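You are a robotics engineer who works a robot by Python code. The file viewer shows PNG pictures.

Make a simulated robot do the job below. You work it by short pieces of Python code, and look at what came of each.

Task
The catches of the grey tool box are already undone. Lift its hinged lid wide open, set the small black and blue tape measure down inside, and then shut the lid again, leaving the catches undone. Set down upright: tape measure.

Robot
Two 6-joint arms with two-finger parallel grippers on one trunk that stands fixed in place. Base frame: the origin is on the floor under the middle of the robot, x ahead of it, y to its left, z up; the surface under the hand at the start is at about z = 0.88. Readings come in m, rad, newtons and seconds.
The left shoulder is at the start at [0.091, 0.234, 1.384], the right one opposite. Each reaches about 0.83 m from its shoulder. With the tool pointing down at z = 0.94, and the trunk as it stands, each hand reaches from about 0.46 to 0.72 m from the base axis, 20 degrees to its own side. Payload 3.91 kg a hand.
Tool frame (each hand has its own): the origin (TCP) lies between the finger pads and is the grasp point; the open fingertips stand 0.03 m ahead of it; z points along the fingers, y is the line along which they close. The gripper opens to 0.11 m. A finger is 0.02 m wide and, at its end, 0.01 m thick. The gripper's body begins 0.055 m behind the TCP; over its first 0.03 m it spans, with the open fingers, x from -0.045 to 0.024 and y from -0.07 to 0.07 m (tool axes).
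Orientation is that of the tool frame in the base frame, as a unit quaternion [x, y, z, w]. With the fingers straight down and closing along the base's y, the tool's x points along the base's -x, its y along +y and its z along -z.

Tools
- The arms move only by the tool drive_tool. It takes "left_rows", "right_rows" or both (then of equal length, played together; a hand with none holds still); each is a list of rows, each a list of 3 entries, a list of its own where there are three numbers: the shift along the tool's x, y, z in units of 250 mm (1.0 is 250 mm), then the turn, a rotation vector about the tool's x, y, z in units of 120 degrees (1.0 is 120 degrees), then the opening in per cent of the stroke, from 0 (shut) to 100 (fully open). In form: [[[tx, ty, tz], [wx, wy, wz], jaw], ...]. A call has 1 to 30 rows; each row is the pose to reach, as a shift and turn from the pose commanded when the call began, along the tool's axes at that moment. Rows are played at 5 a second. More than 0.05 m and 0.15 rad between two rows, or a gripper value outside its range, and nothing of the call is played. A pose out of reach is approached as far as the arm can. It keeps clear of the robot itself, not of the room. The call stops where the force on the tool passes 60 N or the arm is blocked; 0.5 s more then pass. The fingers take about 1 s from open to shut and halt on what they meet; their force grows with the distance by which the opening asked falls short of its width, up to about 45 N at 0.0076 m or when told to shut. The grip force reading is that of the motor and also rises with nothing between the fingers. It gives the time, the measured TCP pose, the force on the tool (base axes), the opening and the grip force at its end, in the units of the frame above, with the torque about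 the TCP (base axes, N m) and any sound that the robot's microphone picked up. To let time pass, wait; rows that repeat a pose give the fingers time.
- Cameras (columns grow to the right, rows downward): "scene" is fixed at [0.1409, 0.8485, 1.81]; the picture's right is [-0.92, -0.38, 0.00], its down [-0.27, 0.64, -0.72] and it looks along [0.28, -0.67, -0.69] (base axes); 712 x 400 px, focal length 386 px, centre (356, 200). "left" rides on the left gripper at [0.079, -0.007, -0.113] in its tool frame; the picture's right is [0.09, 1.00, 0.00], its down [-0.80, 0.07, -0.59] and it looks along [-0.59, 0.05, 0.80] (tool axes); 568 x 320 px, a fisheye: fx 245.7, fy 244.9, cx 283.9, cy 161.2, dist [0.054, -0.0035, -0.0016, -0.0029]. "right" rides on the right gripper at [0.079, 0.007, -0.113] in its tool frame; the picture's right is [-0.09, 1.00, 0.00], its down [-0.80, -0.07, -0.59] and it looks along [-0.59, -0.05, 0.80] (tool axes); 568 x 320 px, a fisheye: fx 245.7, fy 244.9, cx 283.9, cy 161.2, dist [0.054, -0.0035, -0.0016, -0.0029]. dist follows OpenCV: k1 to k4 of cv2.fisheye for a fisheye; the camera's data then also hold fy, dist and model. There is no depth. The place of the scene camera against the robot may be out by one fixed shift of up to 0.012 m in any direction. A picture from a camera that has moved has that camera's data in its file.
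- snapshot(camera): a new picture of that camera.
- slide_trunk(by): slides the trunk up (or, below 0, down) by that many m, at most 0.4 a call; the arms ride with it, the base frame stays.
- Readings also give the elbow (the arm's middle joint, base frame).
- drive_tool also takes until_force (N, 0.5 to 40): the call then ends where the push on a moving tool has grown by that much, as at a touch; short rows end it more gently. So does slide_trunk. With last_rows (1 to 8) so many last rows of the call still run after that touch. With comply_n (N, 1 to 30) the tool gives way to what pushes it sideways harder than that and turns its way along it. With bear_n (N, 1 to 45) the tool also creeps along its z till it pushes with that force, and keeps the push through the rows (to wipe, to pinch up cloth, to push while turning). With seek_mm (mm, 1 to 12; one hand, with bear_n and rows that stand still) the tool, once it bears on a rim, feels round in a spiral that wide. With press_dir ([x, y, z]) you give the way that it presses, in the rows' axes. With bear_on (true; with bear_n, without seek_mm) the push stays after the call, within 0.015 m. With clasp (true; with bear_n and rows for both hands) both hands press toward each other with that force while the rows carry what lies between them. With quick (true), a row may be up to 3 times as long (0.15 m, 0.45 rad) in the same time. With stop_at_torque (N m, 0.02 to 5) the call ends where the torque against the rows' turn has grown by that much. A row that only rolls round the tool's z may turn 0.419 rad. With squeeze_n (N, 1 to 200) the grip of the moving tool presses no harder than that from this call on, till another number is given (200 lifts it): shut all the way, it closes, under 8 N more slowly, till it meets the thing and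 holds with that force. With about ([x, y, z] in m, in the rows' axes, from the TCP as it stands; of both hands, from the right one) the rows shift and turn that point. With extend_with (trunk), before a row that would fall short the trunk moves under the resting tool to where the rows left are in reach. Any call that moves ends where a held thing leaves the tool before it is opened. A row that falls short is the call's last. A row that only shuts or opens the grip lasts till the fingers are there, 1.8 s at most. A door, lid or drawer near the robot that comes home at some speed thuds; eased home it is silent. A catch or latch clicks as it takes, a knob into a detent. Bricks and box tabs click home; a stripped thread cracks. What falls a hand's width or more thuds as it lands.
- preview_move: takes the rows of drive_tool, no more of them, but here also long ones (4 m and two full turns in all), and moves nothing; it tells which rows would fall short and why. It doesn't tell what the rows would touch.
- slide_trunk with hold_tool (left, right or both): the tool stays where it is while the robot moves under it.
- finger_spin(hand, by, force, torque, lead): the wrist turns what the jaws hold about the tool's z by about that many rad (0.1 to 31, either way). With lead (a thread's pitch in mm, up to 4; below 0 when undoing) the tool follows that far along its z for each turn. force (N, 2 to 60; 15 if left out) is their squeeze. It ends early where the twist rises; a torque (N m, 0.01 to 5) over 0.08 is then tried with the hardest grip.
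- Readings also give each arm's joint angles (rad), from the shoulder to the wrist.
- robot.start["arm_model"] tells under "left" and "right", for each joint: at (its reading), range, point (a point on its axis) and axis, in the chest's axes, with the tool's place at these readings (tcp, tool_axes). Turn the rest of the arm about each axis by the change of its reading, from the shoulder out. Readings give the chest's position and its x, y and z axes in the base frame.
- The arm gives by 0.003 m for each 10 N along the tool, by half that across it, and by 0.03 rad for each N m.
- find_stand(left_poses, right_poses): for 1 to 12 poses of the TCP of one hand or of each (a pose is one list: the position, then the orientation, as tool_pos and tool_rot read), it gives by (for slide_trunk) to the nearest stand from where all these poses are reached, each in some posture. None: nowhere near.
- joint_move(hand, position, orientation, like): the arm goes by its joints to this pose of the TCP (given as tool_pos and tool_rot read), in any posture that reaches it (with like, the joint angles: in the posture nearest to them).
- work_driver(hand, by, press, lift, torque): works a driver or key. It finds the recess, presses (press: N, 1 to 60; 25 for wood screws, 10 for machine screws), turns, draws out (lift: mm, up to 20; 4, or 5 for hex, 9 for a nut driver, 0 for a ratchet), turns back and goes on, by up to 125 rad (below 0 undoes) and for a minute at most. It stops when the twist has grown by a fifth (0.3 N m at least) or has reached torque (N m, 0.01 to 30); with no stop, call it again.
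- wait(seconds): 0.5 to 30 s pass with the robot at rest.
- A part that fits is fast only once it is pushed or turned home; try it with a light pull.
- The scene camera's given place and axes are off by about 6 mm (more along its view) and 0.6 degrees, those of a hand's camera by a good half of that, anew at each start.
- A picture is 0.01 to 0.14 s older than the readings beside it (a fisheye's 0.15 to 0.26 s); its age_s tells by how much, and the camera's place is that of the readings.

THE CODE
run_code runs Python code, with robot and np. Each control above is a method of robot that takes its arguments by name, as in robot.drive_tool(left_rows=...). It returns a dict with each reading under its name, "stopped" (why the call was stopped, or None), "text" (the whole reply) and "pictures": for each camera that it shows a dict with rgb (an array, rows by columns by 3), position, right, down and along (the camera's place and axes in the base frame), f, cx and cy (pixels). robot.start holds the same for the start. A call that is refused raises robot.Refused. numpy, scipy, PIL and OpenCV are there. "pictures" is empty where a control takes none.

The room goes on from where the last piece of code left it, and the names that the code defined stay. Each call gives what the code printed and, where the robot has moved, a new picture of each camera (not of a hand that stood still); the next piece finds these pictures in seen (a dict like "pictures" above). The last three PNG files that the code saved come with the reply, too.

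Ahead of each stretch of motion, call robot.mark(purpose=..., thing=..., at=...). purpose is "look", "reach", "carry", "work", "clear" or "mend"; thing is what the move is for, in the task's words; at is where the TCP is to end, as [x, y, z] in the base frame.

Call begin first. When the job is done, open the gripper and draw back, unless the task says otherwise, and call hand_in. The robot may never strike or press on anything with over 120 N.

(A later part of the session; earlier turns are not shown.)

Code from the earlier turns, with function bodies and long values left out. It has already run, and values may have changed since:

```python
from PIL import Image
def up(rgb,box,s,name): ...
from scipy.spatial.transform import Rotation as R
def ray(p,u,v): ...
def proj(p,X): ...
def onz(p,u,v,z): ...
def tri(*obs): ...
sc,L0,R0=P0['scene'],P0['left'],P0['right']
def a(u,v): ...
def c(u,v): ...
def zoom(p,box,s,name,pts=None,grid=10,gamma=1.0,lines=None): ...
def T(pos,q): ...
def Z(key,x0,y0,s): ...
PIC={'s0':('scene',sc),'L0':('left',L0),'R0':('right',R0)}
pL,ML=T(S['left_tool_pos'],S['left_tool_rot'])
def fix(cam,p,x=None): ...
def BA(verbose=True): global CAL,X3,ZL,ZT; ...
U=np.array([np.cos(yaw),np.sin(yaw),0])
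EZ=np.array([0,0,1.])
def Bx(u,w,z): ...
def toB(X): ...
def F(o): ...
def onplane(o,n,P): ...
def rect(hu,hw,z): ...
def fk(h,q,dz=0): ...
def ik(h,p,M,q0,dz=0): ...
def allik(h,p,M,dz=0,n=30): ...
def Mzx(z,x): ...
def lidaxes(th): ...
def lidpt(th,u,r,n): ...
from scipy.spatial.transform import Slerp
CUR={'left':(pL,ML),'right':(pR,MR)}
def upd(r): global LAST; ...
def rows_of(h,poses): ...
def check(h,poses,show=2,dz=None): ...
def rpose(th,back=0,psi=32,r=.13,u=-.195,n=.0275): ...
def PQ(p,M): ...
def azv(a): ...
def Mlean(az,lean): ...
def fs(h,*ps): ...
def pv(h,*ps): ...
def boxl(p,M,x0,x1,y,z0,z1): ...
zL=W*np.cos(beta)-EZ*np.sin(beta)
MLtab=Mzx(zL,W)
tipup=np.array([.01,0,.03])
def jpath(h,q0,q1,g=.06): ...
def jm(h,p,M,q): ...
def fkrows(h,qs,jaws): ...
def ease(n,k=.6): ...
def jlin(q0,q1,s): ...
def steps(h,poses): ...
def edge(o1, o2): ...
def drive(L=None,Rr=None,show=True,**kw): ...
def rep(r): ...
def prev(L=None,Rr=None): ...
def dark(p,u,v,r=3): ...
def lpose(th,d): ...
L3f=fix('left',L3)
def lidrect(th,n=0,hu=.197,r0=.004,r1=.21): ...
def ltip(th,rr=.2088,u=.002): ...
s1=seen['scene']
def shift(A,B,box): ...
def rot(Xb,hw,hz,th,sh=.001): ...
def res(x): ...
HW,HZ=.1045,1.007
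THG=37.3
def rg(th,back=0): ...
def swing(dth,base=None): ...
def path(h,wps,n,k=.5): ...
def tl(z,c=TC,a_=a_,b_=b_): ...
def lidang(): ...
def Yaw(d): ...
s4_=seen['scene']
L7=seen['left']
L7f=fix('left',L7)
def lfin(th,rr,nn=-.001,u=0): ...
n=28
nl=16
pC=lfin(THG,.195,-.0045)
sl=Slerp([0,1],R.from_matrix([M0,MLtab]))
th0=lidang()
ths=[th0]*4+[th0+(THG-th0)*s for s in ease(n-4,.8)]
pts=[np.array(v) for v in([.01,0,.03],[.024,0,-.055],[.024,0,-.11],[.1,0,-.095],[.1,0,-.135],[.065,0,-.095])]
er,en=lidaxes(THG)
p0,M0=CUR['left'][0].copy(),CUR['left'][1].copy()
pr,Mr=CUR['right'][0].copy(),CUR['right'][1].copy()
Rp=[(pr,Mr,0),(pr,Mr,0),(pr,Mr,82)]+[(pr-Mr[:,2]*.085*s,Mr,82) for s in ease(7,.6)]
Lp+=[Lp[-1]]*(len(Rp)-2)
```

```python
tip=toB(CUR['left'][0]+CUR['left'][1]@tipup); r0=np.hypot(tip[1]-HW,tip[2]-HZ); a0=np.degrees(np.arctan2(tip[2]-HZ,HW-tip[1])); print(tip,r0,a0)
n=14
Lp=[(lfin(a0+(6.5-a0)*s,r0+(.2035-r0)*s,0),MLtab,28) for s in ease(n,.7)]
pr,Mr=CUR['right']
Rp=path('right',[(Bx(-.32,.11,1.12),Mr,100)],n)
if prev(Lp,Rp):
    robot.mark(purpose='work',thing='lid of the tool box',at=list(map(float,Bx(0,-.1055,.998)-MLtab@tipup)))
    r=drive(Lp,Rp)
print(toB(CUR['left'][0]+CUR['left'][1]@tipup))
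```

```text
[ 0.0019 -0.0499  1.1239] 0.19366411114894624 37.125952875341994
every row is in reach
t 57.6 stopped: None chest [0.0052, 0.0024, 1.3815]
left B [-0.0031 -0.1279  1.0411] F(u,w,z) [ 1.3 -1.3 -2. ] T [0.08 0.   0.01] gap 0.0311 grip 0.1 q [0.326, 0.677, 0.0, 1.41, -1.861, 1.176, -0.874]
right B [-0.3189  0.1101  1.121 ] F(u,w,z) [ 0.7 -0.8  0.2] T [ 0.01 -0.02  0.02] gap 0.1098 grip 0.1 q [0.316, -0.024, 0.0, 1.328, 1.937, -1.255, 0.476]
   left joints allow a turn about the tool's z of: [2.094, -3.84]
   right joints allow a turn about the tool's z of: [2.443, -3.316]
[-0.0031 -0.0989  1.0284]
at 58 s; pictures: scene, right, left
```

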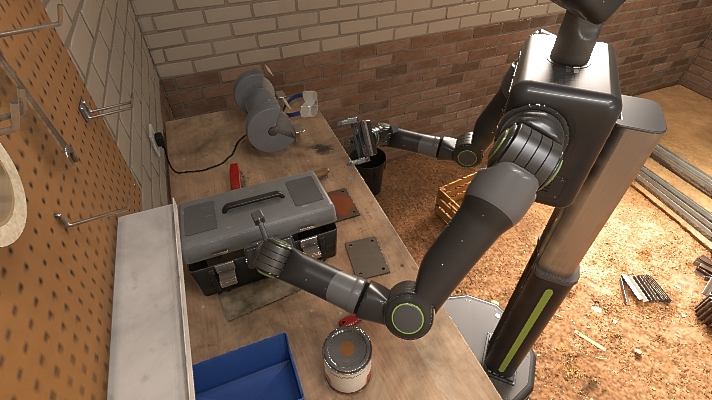

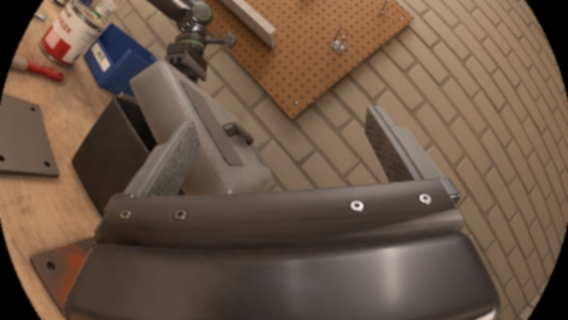

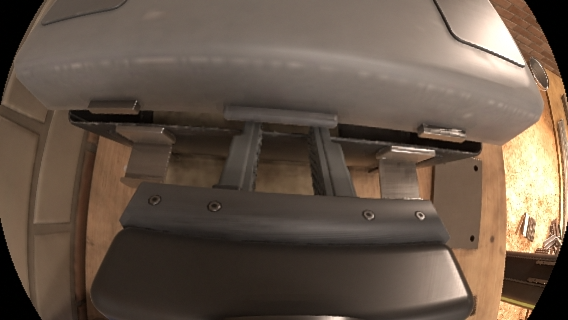

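```python
L8=seen['left']; PIC['L8']=('left',L8); L8f=fix('left',L8); p,M=CUR['left']
zoom(L8f,(200,85,380,175),8,'a.png',gamma=.55,pts=[p+M@np.array([.01,y,.03]) for y in(-.0155,.0155)],lines=[[Bx(-.06,w,1.005),Bx(.06,w,1.005)] for w in(-.10,-.105)])
zoom(L3f,(200,85,380,175),8,'b.png',gamma=.55,lines=[[Bx(-.06,w,1.005),Bx(.06,w,1.005)] for w in(-.10,-.105)])
print('box shift px',shift(sc,seen['scene'],(200,272,240,300)))
```

```text
box shift px (array([-0.4294,  0.3239], dtype=float32), 0.945)
at 58 s; pictures: a.png, b.png
```

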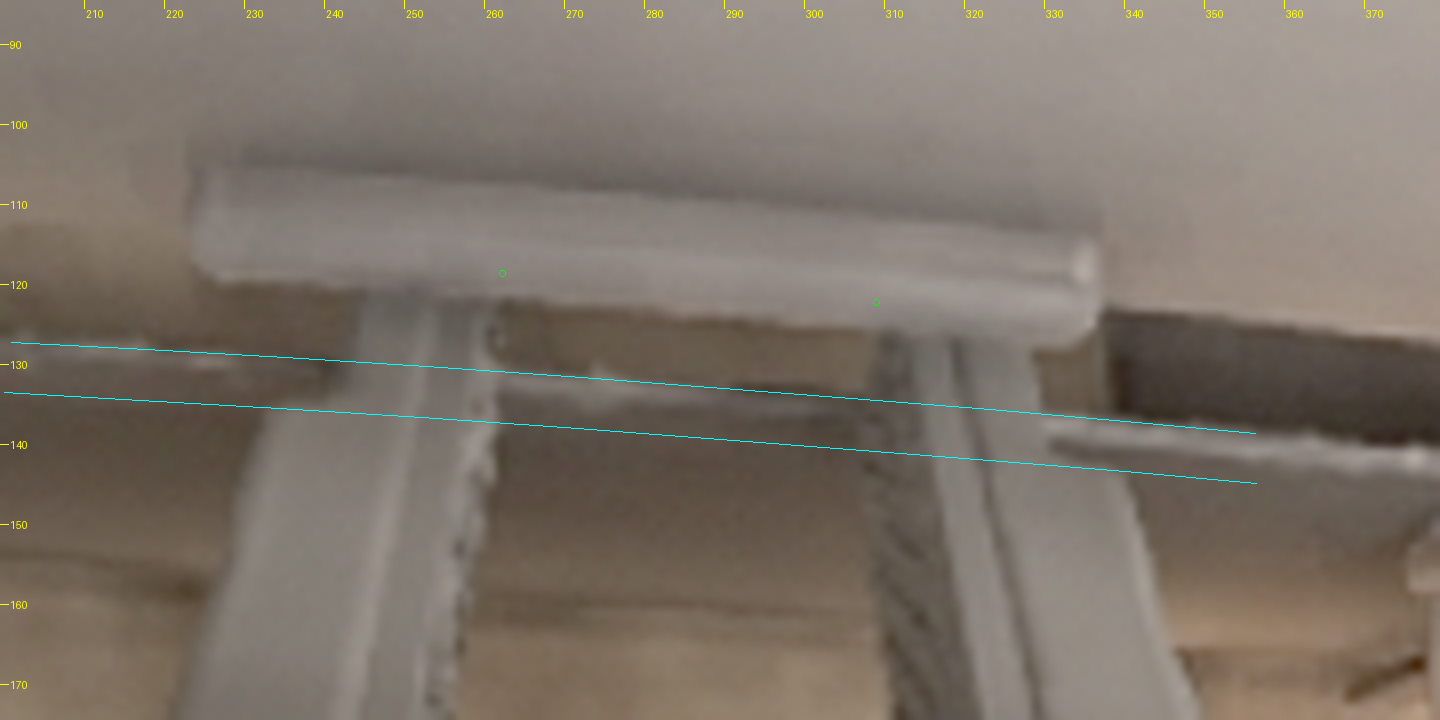

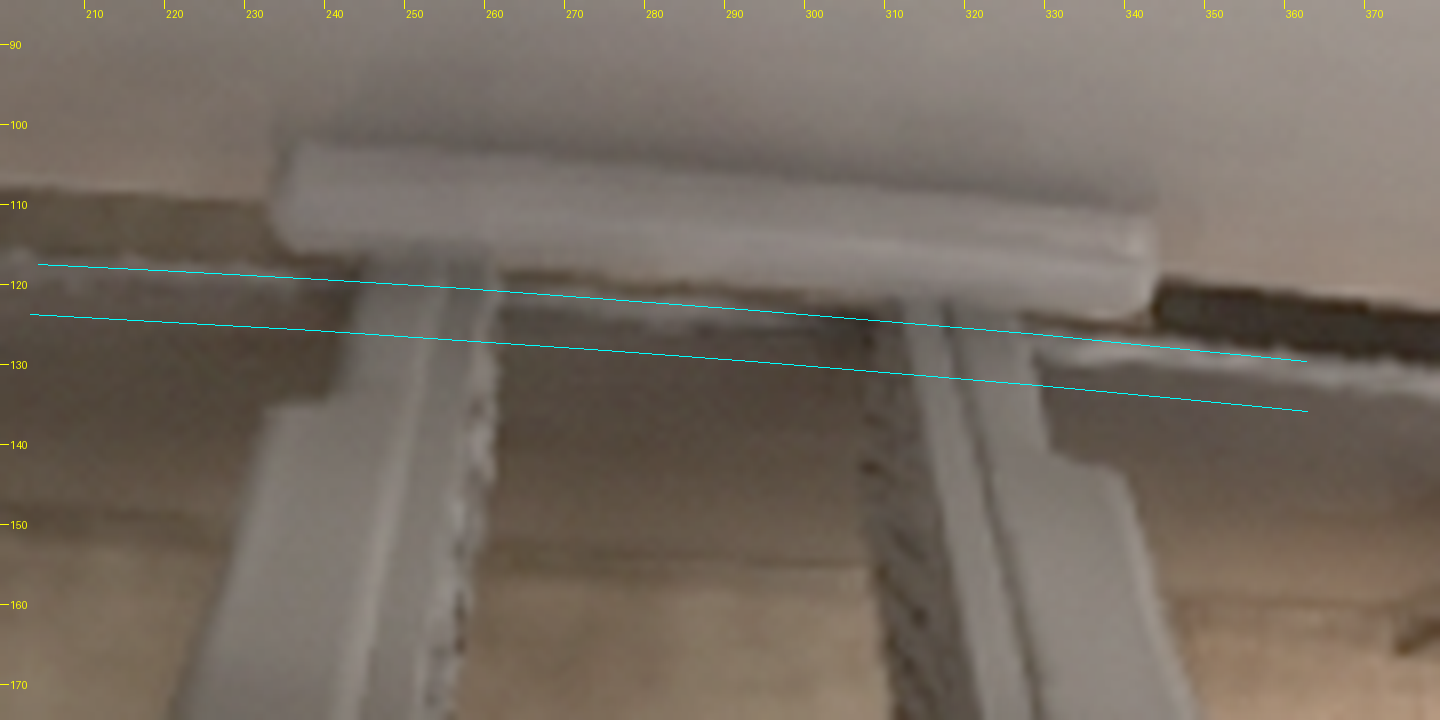

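```python
sn=robot.snapshot(camera='left'); print([k for k in sn]); Lq=sn['pictures']['left']
if 'left_tool_pos' in sn: upd(sn)
else:
    # tool pose from the camera's data
    B0=np.array([L0['right'],L0['down'],L0['along']]).T; B1=np.array([Lq['right'],Lq['down'],Lq['along']]).T
    Mn=B1@B0.T@ML; CUR['left']=(Lq['position']-Mn@(ML.T@(L0['position']-pL)),Mn)
print('tip now',toB(CUR['left'][0]+CUR['left'][1]@tipup),'commanded',toB(Lp[-1][0]+MLtab@tipup),np.degrees(R.from_matrix(CUR['left'][1]@MLtab.T).as_rotvec()))
```

```text
['stopped', 'text', 'taken', 'pictures']
tip now [-0.0003 -0.0968  1.0306] commanded [ 0.     -0.0977  1.03  ] [ 0.1433 -0.0848 -0.0404]
at 58 s; pictures: none, as the robot has not moved
```

```python
wz=[(-.0985,1.0250),(-.1005,1.0195),(-.1025,1.0148),(-.1038,1.0112),(-.1046,1.008),(-.105,1.005),(-.1052,1.002),(-.1058,.999),(-.109,.998)]
Lp=[(Bx(0,w,z)-MLtab@tipup,MLtab,28) for w,z in wz]
if prev(Lp):
    r=drive(Lp)
    CUR['left']=(Lp[-1][0],MLtab)
    pE=Lp[-1][0]-zL*.12+EZ*.03-U*.02
    Lq_=path('left',[(Lp[-1][0]-zL*.04,MLtab,28),(pE,MLtab,100)],9,k=.6)
    if r['stopped'] is None and abs(r['left_ft_force'][2])<4 and prev(Lq_):
        robot.mark(purpose='clear',thing='lid of the tool box',at=list(map(float,pE)))
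        r=drive(Lq_)
```

```text
every row is in reach
t 59.8 stopped: None chest [0.0049, 0.003, 1.3819]
left B [-0.0028 -0.1381  1.0093] F(u,w,z) [-0.6  0.1 -1.2] T [-0.01 -0.01 -0.02] gap 0.0311 grip 0.0 q [0.298, 0.66, 0.0, 1.337, -1.833, 1.141, -0.969]
right B [-0.3192  0.1098  1.1211] F(u,w,z) [-0.1  0.1  0.1] T [-0.01 -0.01  0.03] gap 0.1098 grip 0.0 q [0.318, -0.026, 0.0, 1.328, 1.937, -1.255, 0.475]
   left joints allow a turn about the tool's z of: [1.92, -3.84]
every row is in reach
t 62.1 stopped: None chest [0.0045, 0.0033, 1.3819]
left B [-0.0214 -0.2245  1.1208] F(u,w,z) [-0.4  0.3  0.4] T [0.01 0.01 0.  ] gap 0.1097 grip 0.0 q [0.096, 1.07, 0.0, 1.684, -1.508, 1.065, -0.766]
right B [-0.3192  0.1101  1.121 ] F(u,w,z) [-0.5 -0.1 -0.1] T [ 0.02 -0.01  0.01] gap 0.1098 grip 0.2 q [0.319, -0.024, 0.0, 1.325, 1.939, -1.255, 0.473]
   left joints allow a turn about the tool's z of: [2.094, -3.665]
at 62 s; pictures: scene, left
```

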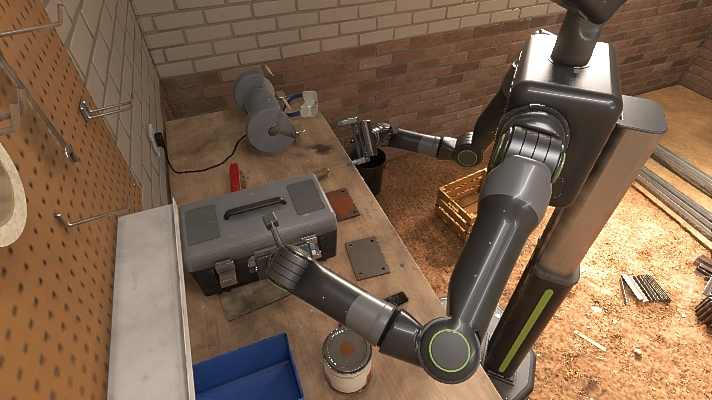

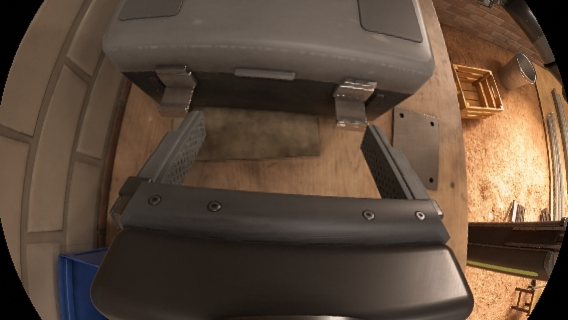

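```python
Rz=robot.snapshot(camera='right')['pictures']['right']
zoom(Rz,(50,30,300,220),5,'a.png',gamma=.6)
zoom(seen['left'],(90,20,450,150),4,'b.png',gamma=.6)
sf=seen['scene']
print('lid far panel',shift(sc,sf,(180,200,222,250)),'lid near panel',shift(sc,sf,(284,170,326,212)),'far catch',shift(sc,sf,(200,272,240,300)))
Image.fromarray(np.hstack([sc['rgb'][60:400,150:450],sf['rgb'][60:400,150:450]])).resize((1500,850),Image.LANCZOS).save('c.png')
```

```text
lid far panel (array([-0.2552,  0.4225], dtype=float32), 0.751) lid near panel (array([-0.1512,  0.4334], dtype=float32), 0.889) far catch (array([-0.367 ,  0.2985], dtype=float32), 0.967)
at 62 s; pictures: a.png, b.png, c.png
```

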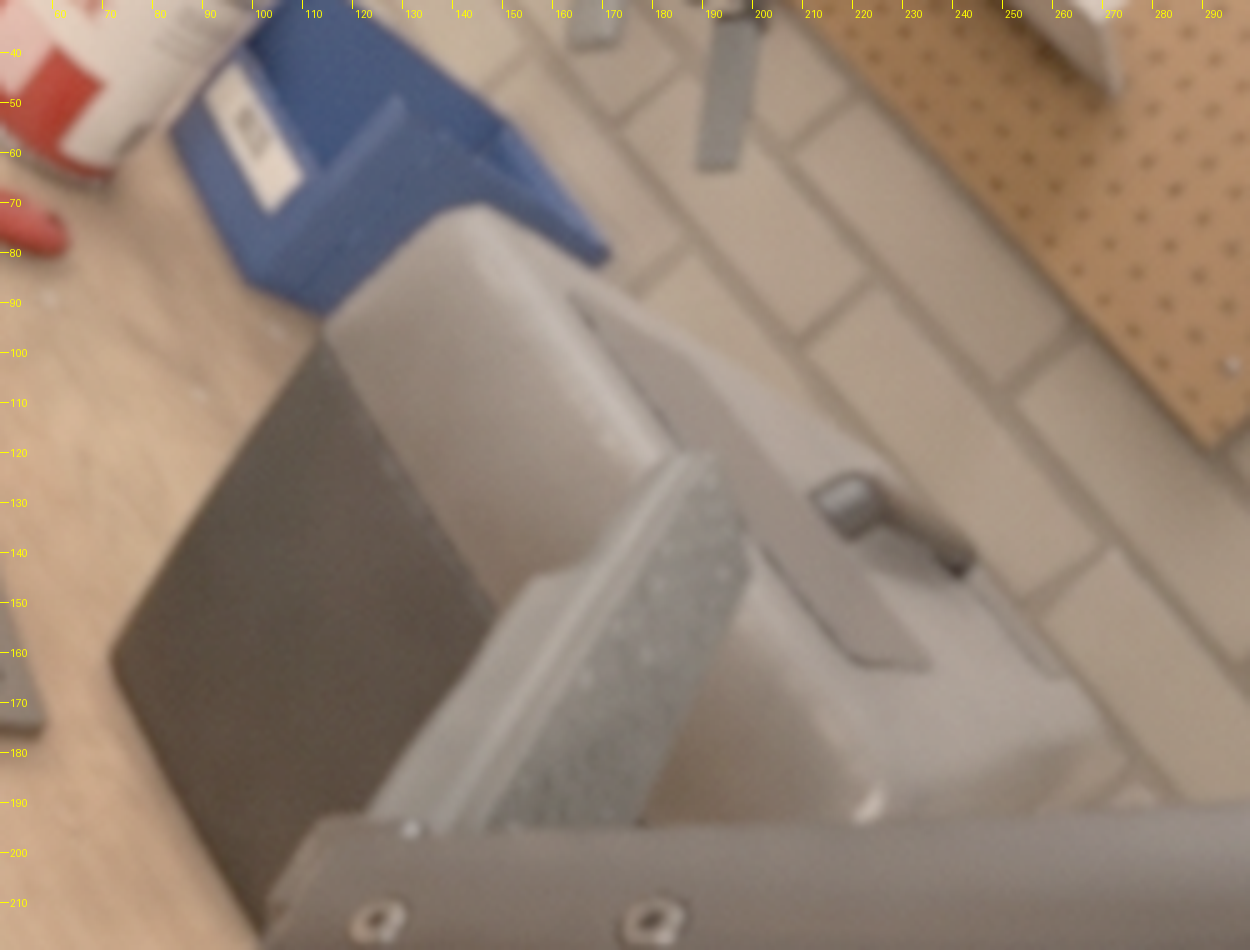

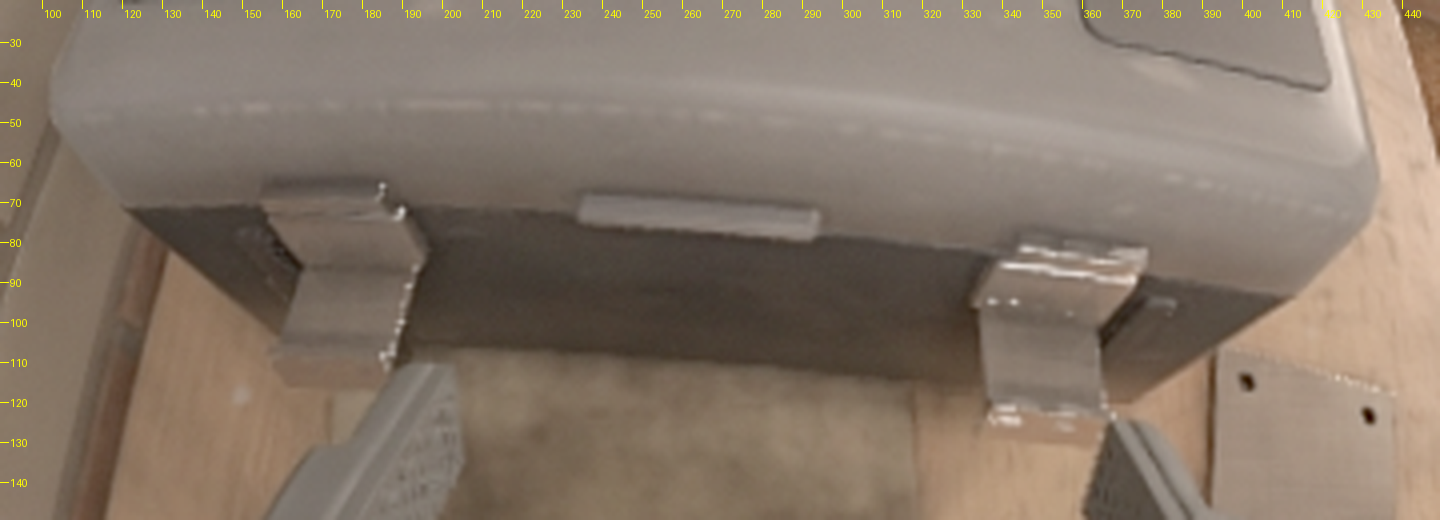

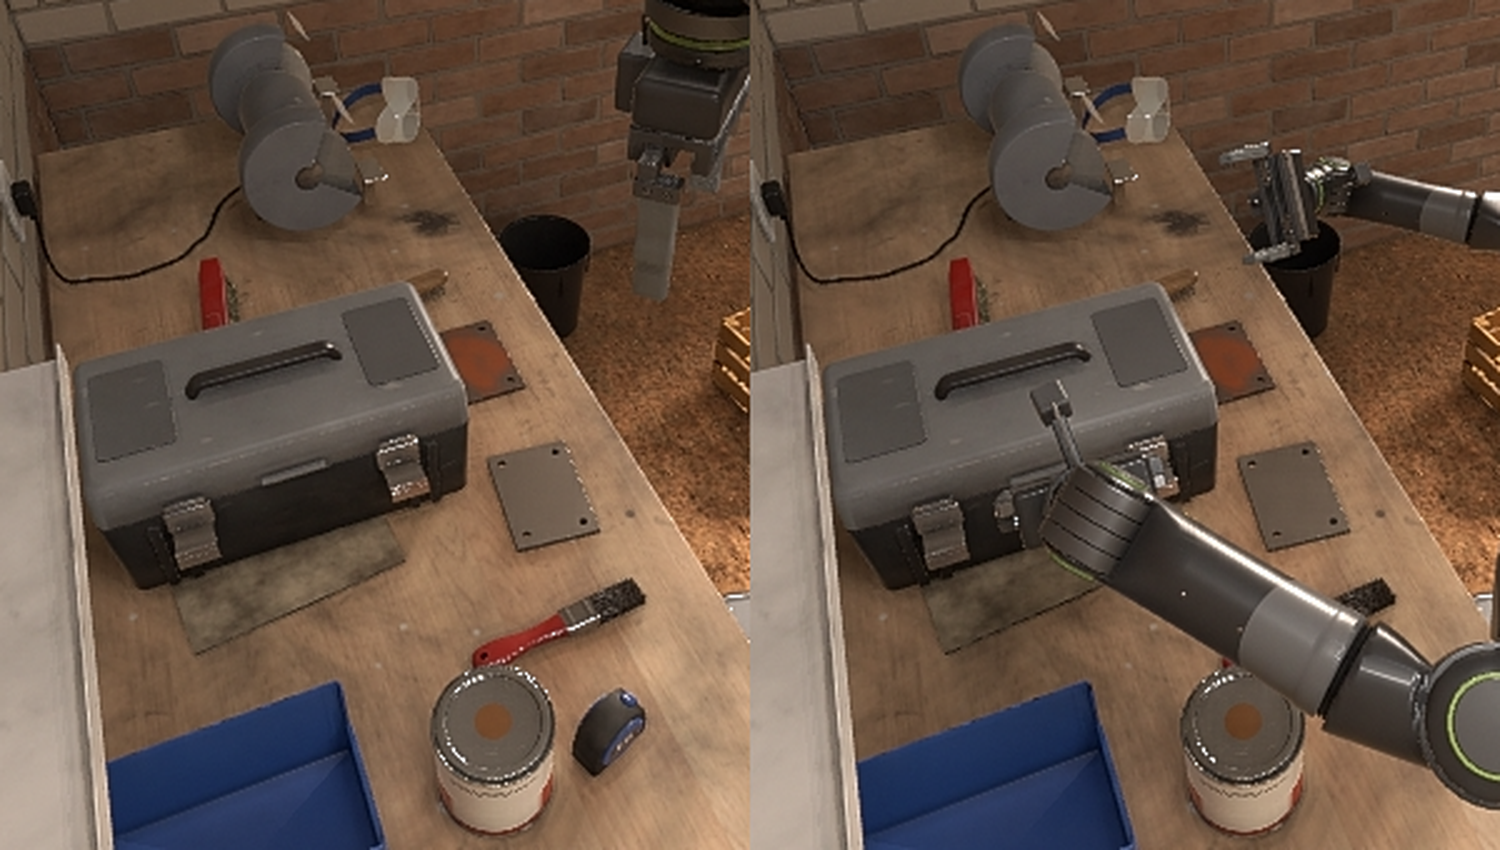

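Request:
hand_in()

```text
Handed in.
```

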